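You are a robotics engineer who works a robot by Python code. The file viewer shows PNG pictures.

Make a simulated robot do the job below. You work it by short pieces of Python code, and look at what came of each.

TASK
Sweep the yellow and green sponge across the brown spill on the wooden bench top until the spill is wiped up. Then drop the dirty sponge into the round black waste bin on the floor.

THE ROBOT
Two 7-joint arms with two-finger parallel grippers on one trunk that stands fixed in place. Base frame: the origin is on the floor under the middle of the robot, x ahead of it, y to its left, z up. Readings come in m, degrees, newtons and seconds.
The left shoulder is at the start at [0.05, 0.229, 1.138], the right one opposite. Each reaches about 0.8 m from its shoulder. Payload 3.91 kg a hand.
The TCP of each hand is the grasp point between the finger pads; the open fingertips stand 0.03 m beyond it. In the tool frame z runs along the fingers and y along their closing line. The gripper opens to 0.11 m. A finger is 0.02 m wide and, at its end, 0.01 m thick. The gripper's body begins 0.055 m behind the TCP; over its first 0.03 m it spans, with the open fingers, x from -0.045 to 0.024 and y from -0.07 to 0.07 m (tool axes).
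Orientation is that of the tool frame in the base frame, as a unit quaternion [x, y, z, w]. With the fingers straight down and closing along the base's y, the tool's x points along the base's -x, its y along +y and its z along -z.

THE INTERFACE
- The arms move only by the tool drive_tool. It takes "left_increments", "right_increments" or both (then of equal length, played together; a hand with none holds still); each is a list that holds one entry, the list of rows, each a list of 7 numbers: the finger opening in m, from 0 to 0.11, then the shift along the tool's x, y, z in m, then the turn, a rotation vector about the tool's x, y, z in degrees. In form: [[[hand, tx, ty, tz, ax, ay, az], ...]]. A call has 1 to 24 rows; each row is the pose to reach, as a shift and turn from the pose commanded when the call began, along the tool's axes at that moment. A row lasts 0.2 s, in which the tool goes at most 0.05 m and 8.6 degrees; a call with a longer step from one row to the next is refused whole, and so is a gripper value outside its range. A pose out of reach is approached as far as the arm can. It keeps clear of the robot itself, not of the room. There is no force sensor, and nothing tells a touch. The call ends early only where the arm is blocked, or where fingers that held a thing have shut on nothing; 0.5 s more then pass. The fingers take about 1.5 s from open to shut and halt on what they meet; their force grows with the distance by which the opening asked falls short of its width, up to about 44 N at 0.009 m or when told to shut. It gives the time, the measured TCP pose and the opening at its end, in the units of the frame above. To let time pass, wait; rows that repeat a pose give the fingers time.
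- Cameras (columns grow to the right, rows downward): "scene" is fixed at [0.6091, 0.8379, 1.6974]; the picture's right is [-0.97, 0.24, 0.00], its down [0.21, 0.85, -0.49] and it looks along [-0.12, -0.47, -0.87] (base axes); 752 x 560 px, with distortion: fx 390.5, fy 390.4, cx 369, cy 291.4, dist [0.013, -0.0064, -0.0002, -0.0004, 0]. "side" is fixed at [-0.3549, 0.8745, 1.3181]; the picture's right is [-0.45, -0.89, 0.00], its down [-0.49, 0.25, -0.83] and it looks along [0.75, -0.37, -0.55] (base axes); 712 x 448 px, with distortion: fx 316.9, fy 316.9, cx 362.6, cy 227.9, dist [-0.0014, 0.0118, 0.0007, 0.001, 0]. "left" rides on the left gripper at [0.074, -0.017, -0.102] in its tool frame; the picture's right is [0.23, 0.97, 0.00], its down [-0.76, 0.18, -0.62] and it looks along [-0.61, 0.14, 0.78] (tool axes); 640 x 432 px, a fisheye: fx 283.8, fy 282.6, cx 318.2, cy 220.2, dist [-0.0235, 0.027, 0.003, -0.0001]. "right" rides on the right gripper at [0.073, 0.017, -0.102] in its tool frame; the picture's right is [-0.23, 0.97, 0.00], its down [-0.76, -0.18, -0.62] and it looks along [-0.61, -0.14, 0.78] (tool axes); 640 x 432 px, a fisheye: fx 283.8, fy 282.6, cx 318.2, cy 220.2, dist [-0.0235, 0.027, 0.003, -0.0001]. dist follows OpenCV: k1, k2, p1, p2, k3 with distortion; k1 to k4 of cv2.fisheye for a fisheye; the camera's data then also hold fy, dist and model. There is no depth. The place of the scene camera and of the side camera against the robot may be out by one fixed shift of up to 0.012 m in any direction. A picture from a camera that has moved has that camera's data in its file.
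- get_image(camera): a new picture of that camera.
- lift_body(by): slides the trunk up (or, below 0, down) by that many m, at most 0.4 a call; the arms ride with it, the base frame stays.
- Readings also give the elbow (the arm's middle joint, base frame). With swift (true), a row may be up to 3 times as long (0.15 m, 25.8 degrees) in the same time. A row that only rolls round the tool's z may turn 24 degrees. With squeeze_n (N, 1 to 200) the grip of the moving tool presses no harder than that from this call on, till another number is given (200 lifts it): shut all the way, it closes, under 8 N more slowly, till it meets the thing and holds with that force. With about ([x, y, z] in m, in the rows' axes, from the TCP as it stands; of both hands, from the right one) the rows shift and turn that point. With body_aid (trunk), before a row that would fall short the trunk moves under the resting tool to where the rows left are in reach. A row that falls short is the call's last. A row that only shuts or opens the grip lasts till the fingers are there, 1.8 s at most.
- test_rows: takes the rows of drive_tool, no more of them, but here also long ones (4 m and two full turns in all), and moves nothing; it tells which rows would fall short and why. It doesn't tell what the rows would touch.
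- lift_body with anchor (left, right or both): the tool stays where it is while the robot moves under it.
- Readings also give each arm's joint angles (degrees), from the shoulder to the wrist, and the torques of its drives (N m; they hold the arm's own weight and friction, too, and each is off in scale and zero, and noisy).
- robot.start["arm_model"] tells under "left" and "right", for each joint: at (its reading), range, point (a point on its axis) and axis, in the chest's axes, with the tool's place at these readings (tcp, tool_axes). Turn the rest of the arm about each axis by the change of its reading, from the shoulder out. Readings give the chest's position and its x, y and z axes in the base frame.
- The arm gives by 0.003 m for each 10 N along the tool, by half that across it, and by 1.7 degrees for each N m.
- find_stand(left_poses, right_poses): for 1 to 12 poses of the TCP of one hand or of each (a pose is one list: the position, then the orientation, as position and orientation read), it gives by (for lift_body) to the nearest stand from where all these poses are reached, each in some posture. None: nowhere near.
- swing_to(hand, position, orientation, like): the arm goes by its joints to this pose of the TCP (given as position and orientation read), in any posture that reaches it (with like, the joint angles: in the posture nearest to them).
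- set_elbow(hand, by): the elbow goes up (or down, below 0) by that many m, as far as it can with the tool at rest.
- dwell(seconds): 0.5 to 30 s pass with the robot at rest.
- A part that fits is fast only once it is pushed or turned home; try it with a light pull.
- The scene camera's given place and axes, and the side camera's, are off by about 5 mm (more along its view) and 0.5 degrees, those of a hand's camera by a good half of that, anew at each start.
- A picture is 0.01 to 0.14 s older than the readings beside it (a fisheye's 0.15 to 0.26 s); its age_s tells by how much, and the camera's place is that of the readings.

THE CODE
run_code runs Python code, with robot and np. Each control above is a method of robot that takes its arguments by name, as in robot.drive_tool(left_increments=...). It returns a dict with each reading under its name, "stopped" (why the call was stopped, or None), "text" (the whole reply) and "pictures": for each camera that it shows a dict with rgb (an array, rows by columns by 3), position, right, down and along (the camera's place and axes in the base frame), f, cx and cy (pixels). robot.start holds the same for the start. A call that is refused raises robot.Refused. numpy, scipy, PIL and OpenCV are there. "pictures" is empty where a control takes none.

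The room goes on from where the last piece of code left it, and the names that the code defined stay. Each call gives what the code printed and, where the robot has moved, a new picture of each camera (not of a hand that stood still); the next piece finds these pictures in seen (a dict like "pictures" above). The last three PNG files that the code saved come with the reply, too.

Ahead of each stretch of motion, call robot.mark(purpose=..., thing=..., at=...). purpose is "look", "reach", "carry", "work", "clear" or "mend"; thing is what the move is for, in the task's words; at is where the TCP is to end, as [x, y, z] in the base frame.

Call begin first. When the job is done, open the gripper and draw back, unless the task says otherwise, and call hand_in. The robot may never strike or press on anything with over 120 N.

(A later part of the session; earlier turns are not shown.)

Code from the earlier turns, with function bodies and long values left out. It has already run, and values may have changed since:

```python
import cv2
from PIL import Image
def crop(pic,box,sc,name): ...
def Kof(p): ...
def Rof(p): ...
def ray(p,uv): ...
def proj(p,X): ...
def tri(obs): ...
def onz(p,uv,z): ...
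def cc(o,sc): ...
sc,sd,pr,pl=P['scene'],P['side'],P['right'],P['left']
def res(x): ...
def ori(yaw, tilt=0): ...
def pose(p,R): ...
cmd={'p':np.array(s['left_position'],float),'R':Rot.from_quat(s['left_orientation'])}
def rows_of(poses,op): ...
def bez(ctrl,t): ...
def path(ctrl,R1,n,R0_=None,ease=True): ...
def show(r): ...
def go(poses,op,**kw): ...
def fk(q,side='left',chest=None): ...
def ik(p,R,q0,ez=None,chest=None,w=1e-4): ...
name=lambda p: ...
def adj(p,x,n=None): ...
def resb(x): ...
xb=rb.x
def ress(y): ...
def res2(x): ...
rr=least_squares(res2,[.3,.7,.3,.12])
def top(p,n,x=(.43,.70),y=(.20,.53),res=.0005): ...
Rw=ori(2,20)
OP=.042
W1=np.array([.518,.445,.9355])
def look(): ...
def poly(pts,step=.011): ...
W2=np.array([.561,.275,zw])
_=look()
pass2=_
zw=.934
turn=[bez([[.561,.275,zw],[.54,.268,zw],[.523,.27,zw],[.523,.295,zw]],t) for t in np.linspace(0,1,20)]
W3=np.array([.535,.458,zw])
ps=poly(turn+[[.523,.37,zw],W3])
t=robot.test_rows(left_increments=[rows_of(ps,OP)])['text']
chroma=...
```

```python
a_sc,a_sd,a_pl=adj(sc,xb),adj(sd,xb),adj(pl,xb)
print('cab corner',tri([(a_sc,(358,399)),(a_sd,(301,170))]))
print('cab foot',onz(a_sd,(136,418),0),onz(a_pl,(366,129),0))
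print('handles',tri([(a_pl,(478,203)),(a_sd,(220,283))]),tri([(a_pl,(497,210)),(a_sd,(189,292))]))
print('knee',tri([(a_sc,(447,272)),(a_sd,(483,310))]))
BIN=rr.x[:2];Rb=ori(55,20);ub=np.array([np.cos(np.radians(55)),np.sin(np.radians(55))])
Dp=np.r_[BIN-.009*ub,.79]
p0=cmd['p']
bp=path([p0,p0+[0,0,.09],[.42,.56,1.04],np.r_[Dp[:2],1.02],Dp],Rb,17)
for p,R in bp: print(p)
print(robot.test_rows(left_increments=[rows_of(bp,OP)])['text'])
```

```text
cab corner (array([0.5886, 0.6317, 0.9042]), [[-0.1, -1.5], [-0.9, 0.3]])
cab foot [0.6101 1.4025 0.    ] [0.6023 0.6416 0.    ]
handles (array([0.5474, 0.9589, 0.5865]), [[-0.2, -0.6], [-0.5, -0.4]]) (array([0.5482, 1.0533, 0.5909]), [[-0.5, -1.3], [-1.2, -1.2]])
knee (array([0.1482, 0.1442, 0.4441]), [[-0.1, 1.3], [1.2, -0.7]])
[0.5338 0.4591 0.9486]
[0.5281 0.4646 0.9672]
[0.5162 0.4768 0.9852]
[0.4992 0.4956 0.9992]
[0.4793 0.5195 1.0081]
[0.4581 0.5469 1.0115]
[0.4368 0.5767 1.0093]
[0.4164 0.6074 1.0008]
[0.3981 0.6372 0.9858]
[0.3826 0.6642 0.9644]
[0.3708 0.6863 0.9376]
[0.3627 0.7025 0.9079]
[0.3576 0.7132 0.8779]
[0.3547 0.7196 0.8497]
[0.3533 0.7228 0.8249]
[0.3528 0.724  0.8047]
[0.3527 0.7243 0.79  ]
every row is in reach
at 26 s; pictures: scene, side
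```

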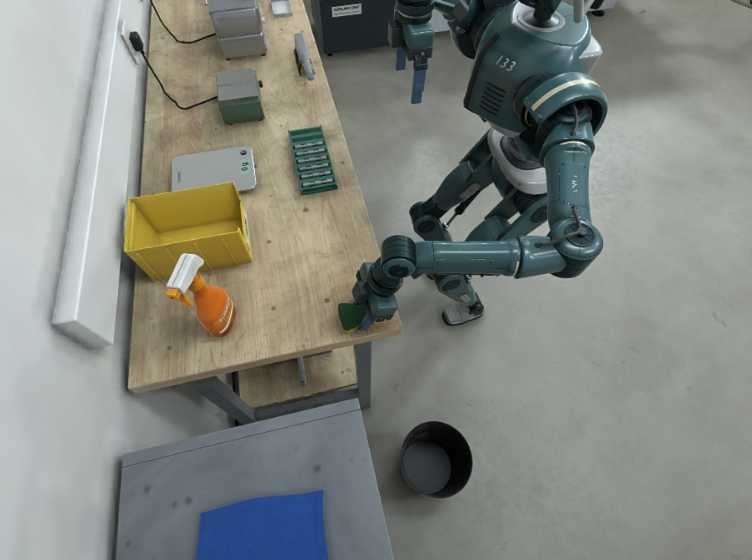

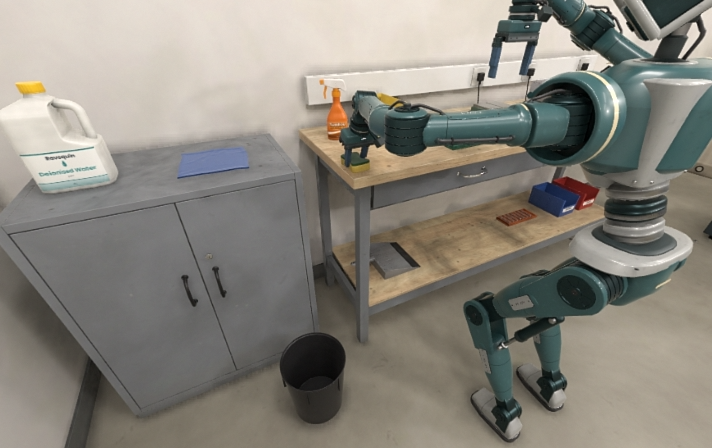

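```python
robot.mark(purpose="carry",thing="dirty sponge to the round black waste bin",at=[float(Dp[0]),float(Dp[1]),float(Dp[2]-.3)])
r=go(bp,OP)
a=robot.get_image(camera='scene')['pictures']['scene'];c=robot.get_image(camera='right')['pictures']['right']
Image.fromarray(np.hstack([top(a,'scene'),top(c,'right')])).save('a.png')
Image.fromarray(np.clip(np.hstack([chroma(a,'scene'),chroma(c,'right')])*700+90,0,255).astype(np.uint8)).save('b.png')
```

```text
stopped None
time 29.8
left_position [0.3529, 0.7256, 0.7898]
left_orientation [-0.455, 0.873, 0.082, 0.155]
left_opening 0.0435
left_joint angles [64.7, 85.0, -98.5, 62.2, -89.1, 42.6, -142.6]
left_joint torques [4.58, 7.66, 4.04, -1.79, -0.07, -0.41, 0.08]
left_elbow [0.0886, 0.5364, 1.1169]
right_position [0.3455, 0.0683, 1.2026]
chest position [-0.0006, -0.0001, 1.1385]
err [ 0.0002  0.0013 -0.0002] [ 0.2329 -0.0145  0.0777]
at 30 s; pictures: scene, left, side, a.png, b.png
```

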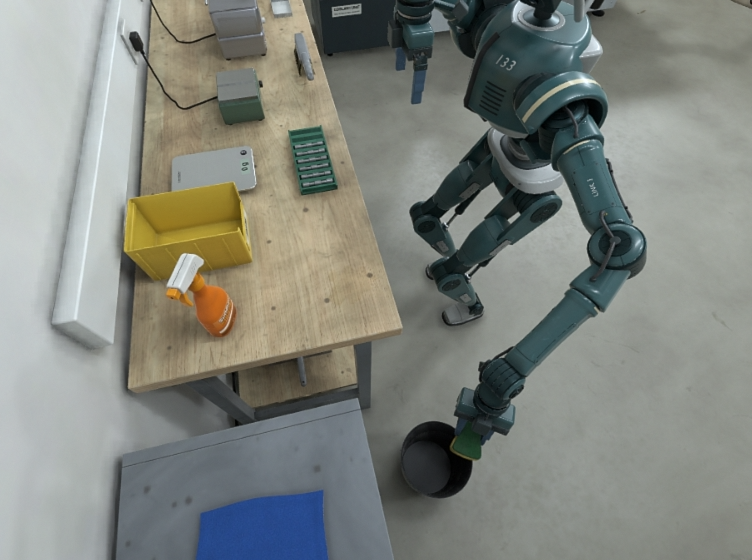

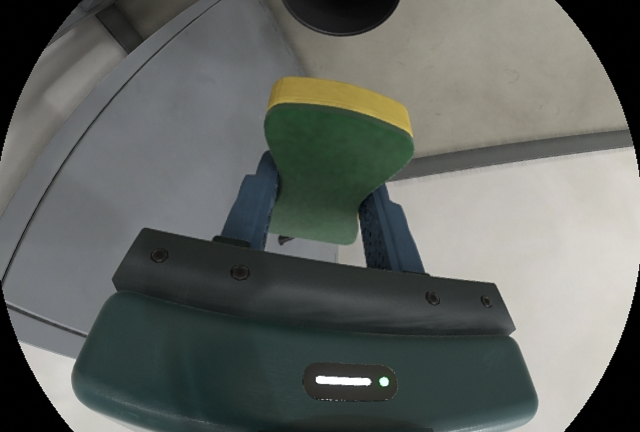

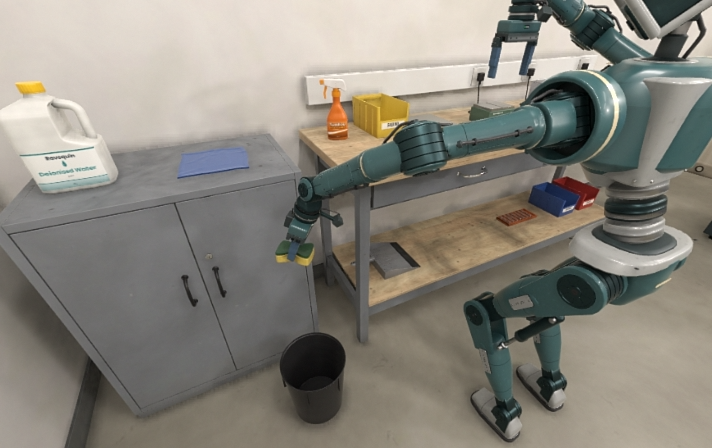

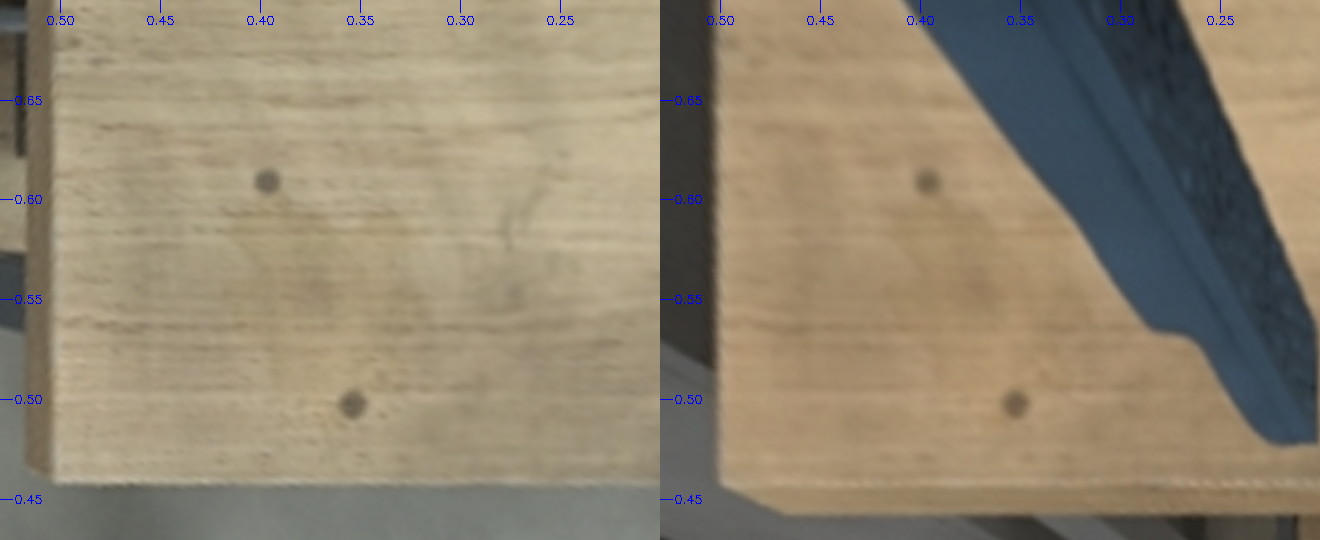

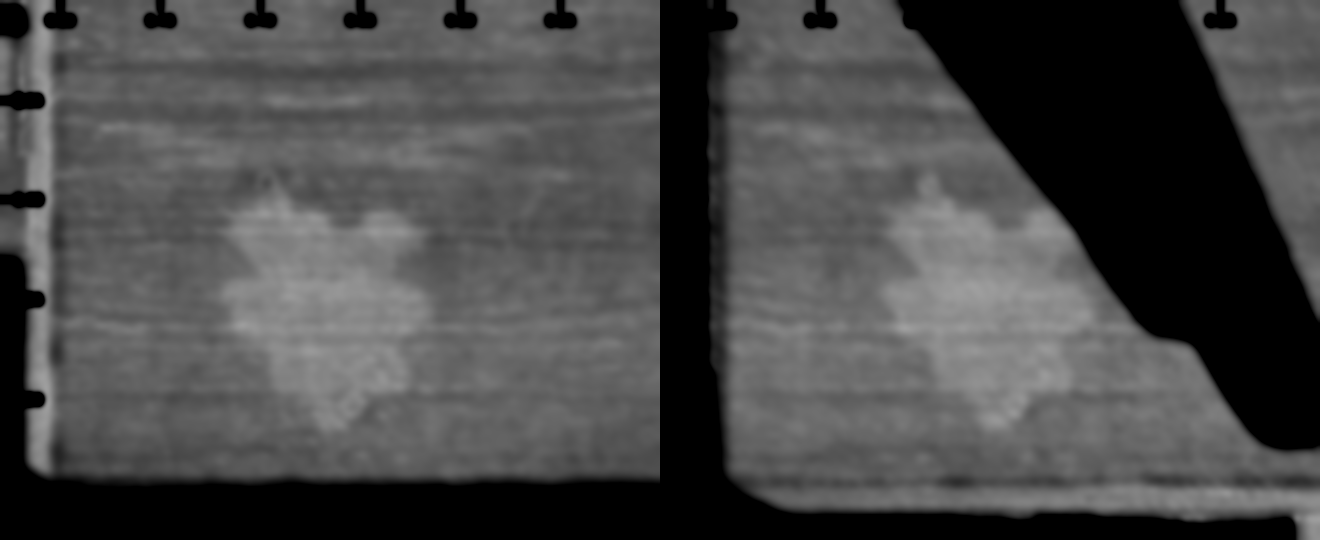

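```python
r=robot.lift_body(by=-.3);show(r)
cmd['p']=cmd['p']+[0,0,-.3]
b=robot.get_image(camera='left')['pictures']['left'];a=robot.get_image(camera='scene')['pictures']['scene']
ims=[]
for p,n in ((b,'left'),(a,'scene')):
    im=np.ascontiguousarray(p['rgb']).copy()
    th=np.linspace(0,2*np.pi,48);C=np.stack([BIN[0]+.12*np.cos(th),BIN[1]+.12*np.sin(th),np.full_like(th,rr.x[2])],1)
    for uv in proj(adj(p,xb,n),C): cv2.circle(im,tuple(int(round(v)) for v in uv),1,(255,0,0),-1)
    uv=proj(adj(p,xb,n),np.r_[np.array(r['left_position'][:2])+.007*ub,rr.x[2]])[0];cv2.circle(im,tuple(int(round(v)) for v in uv),3,(0,255,255),-1)
    ims.append(im)
Image.fromarray(ims[0]).save('a.png');Image.fromarray(ims[1]).save('b.png')
```

```text
stopped None
time 34.0
left_position [0.353, 0.7242, 0.49]
left_orientation [-0.454, 0.873, 0.082, 0.155]
left_opening 0.0435
left_joint angles [64.4, 84.9, -98.2, 62.1, -89.1, 42.5, -142.7]
left_joint torques [4.32, 7.13, 4.13, -2.38, -0.07, -0.37, 0.11]
left_elbow [0.0908, 0.5372, 0.8145]
right_position [0.3467, 0.0685, 0.9036]
chest position [0.0002, 0.0002, 0.8396]
at 34 s; pictures: scene, right, left, side, a.png, b.png
```

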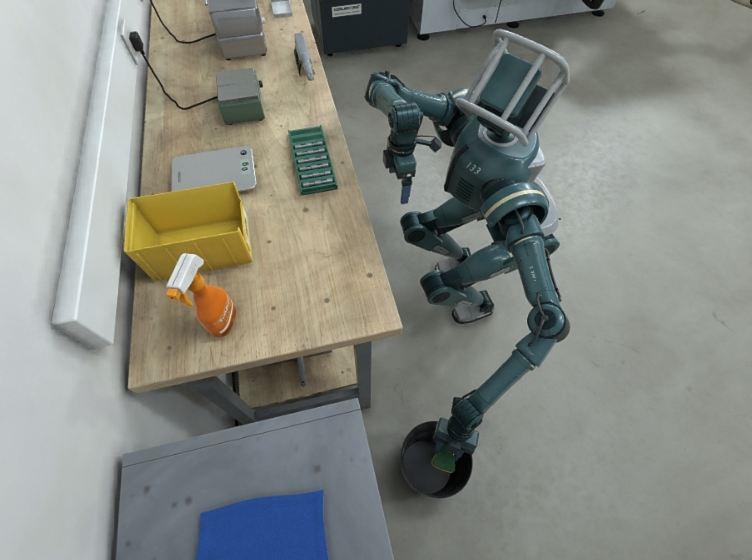

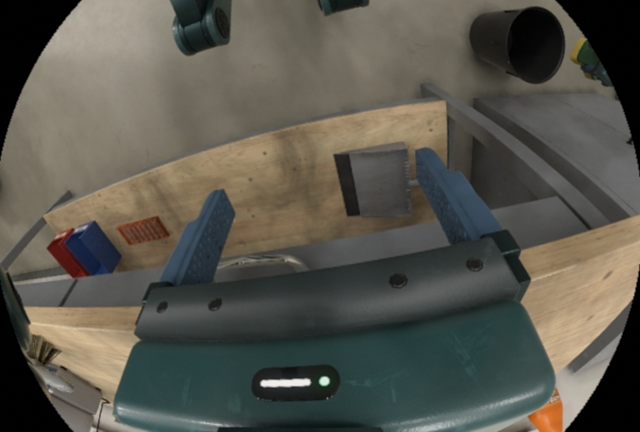

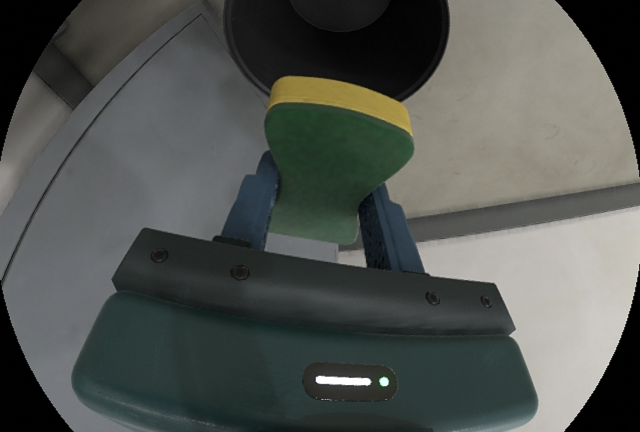

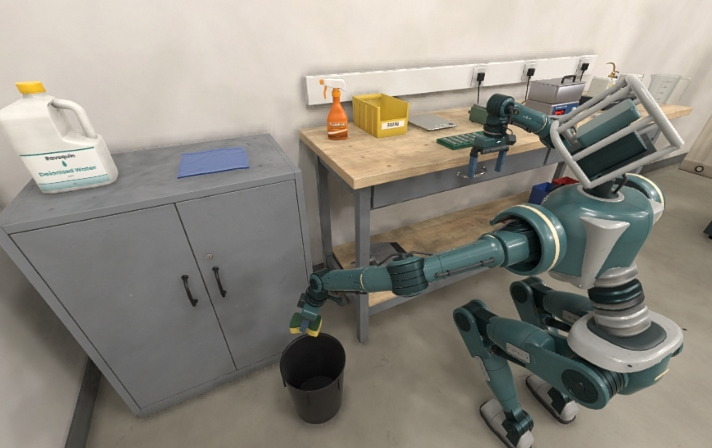

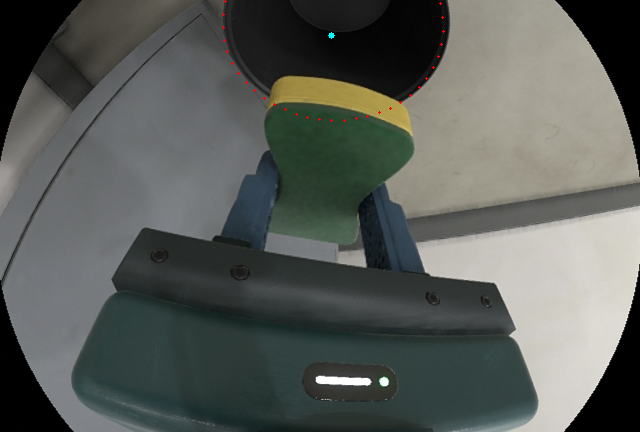

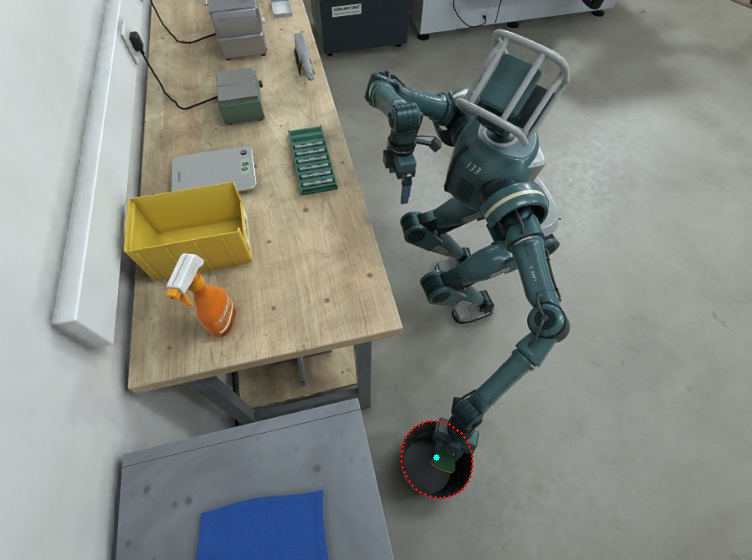

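```python
robot.mark(purpose="clear",thing="dirty sponge",at=[float(v) for v in cmd['p']])
r=robot.drive_tool(left_increments=[[[.11,0,0,0,0,0,0]]]);show(r)
```

```text
stopped None
time 35.2
left_position [0.3533, 0.7235, 0.49]
left_orientation [-0.454, 0.873, 0.082, 0.155]
left_opening 0.1098
left_joint angles [64.3, 84.8, -98.2, 62.0, -89.0, 42.4, -142.7]
left_joint torques [4.48, 6.98, 3.87, -1.92, -0.04, -0.28, 0.09]
left_elbow [0.0928, 0.5363, 0.8167]
right_position [0.3466, 0.0685, 0.9031]
chest position [0.0002, 0.0002, 0.8396]
at 35 s; pictures: scene, left, side
```

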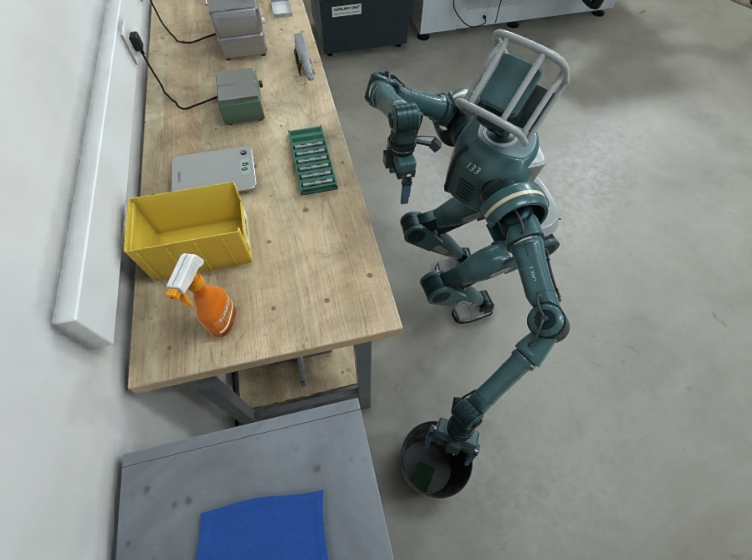

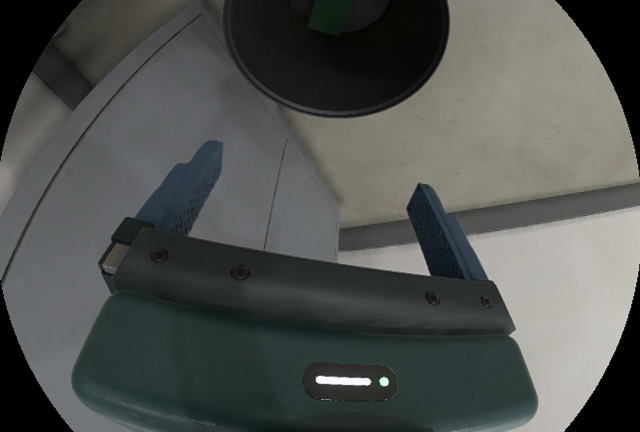

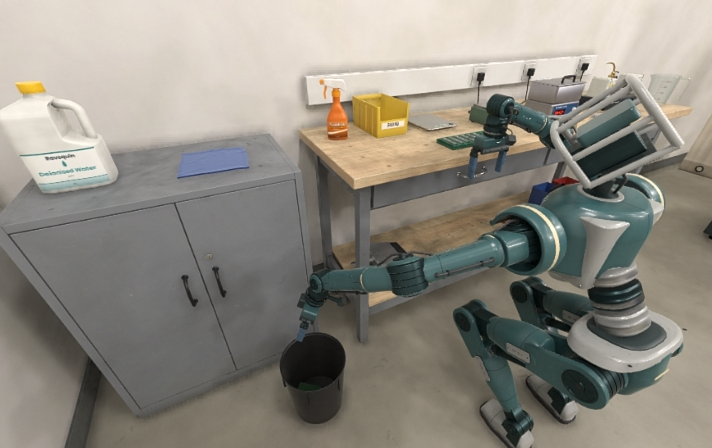

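```python
robot.mark(purpose="clear",thing="round black waste bin",at=[float(v) for v in cmd['p']+[0,0,.3]])
r=robot.lift_body(by=.3);show(r)
a=robot.get_image(camera='scene')['pictures']['scene']
Image.fromarray(np.hstack([top(sc,'scene'),top(a,'scene')])).save('a.png')
```

```text
stopped None
time 39.5
left_position [0.3538, 0.7242, 0.7883]
left_orientation [-0.454, 0.873, 0.082, 0.155]
left_opening 0.1098
left_joint angles [63.6, 84.9, -97.3, 62.2, -89.2, 42.6, -142.6]
left_joint torques [5.08, 8.14, 3.95, -1.59, -0.13, -0.21, 0.09]
left_elbow [0.0916, 0.5334, 1.1142]
right_position [0.3459, 0.0677, 1.2033]
chest position [0.0005, -0.0002, 1.1387]
at 39 s; pictures: scene, right, left, side, a.png
```

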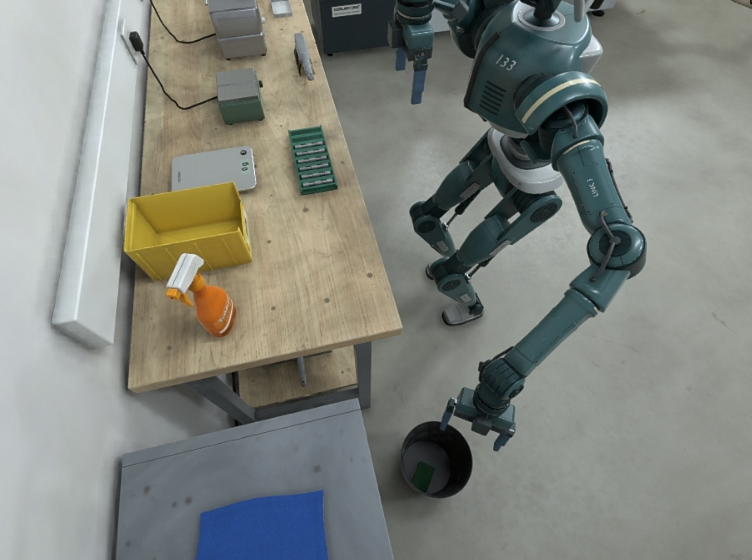

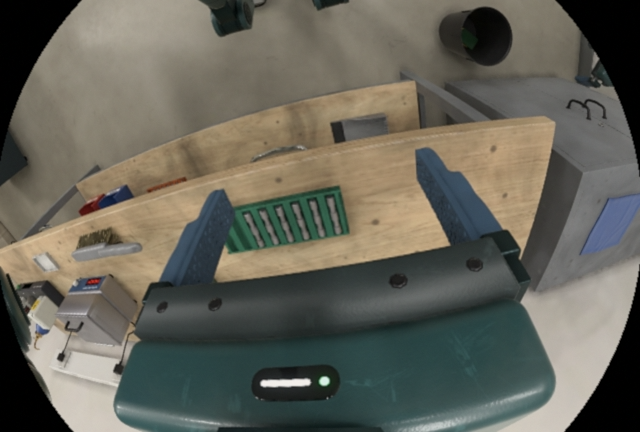

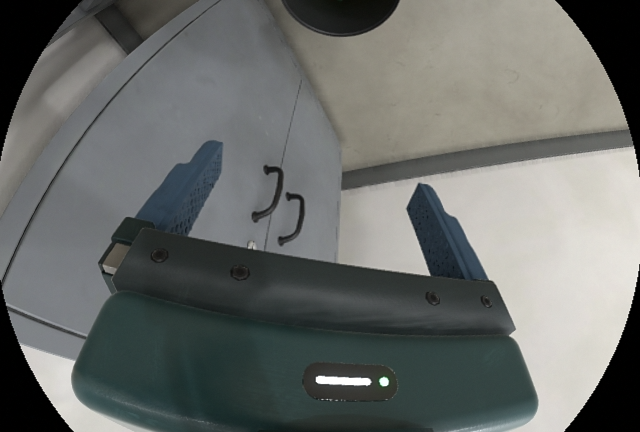

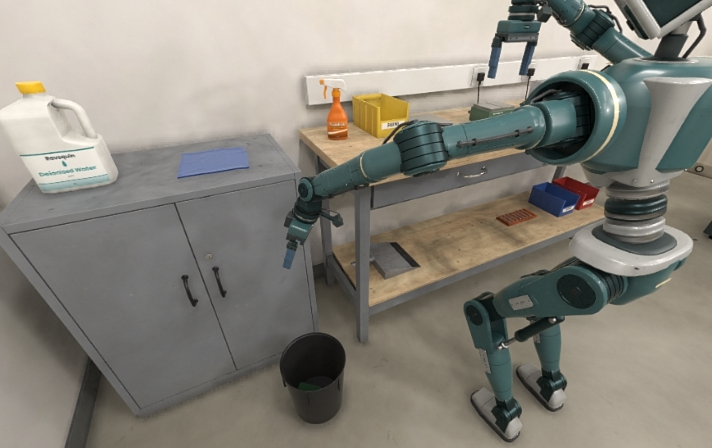

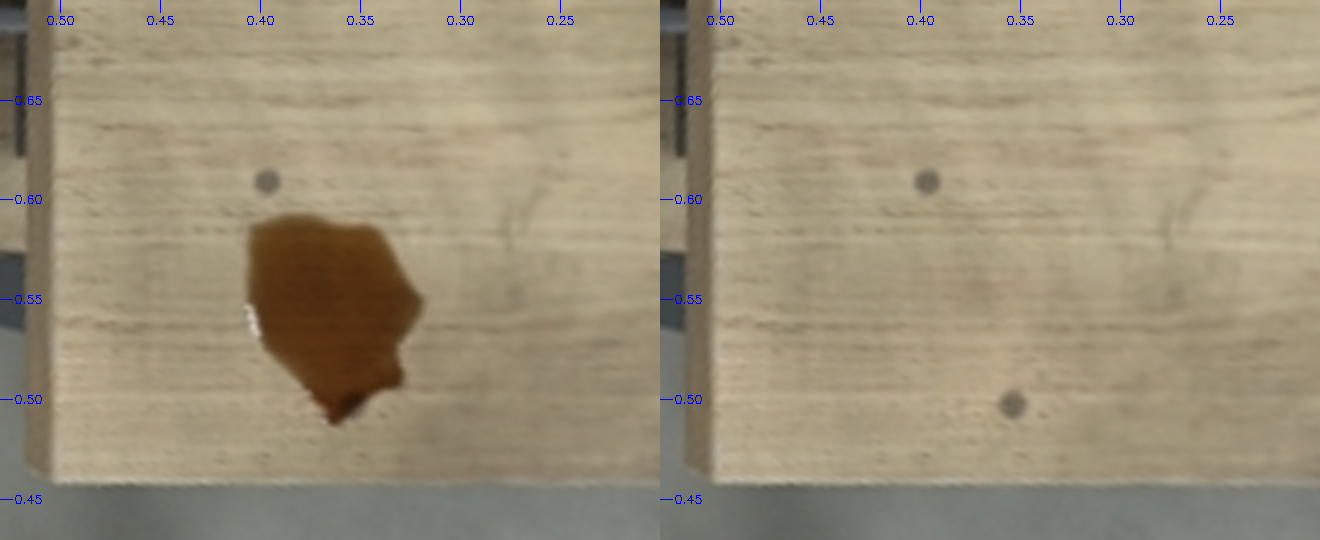

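Request:
hand_in()

```text
Handed in.
```

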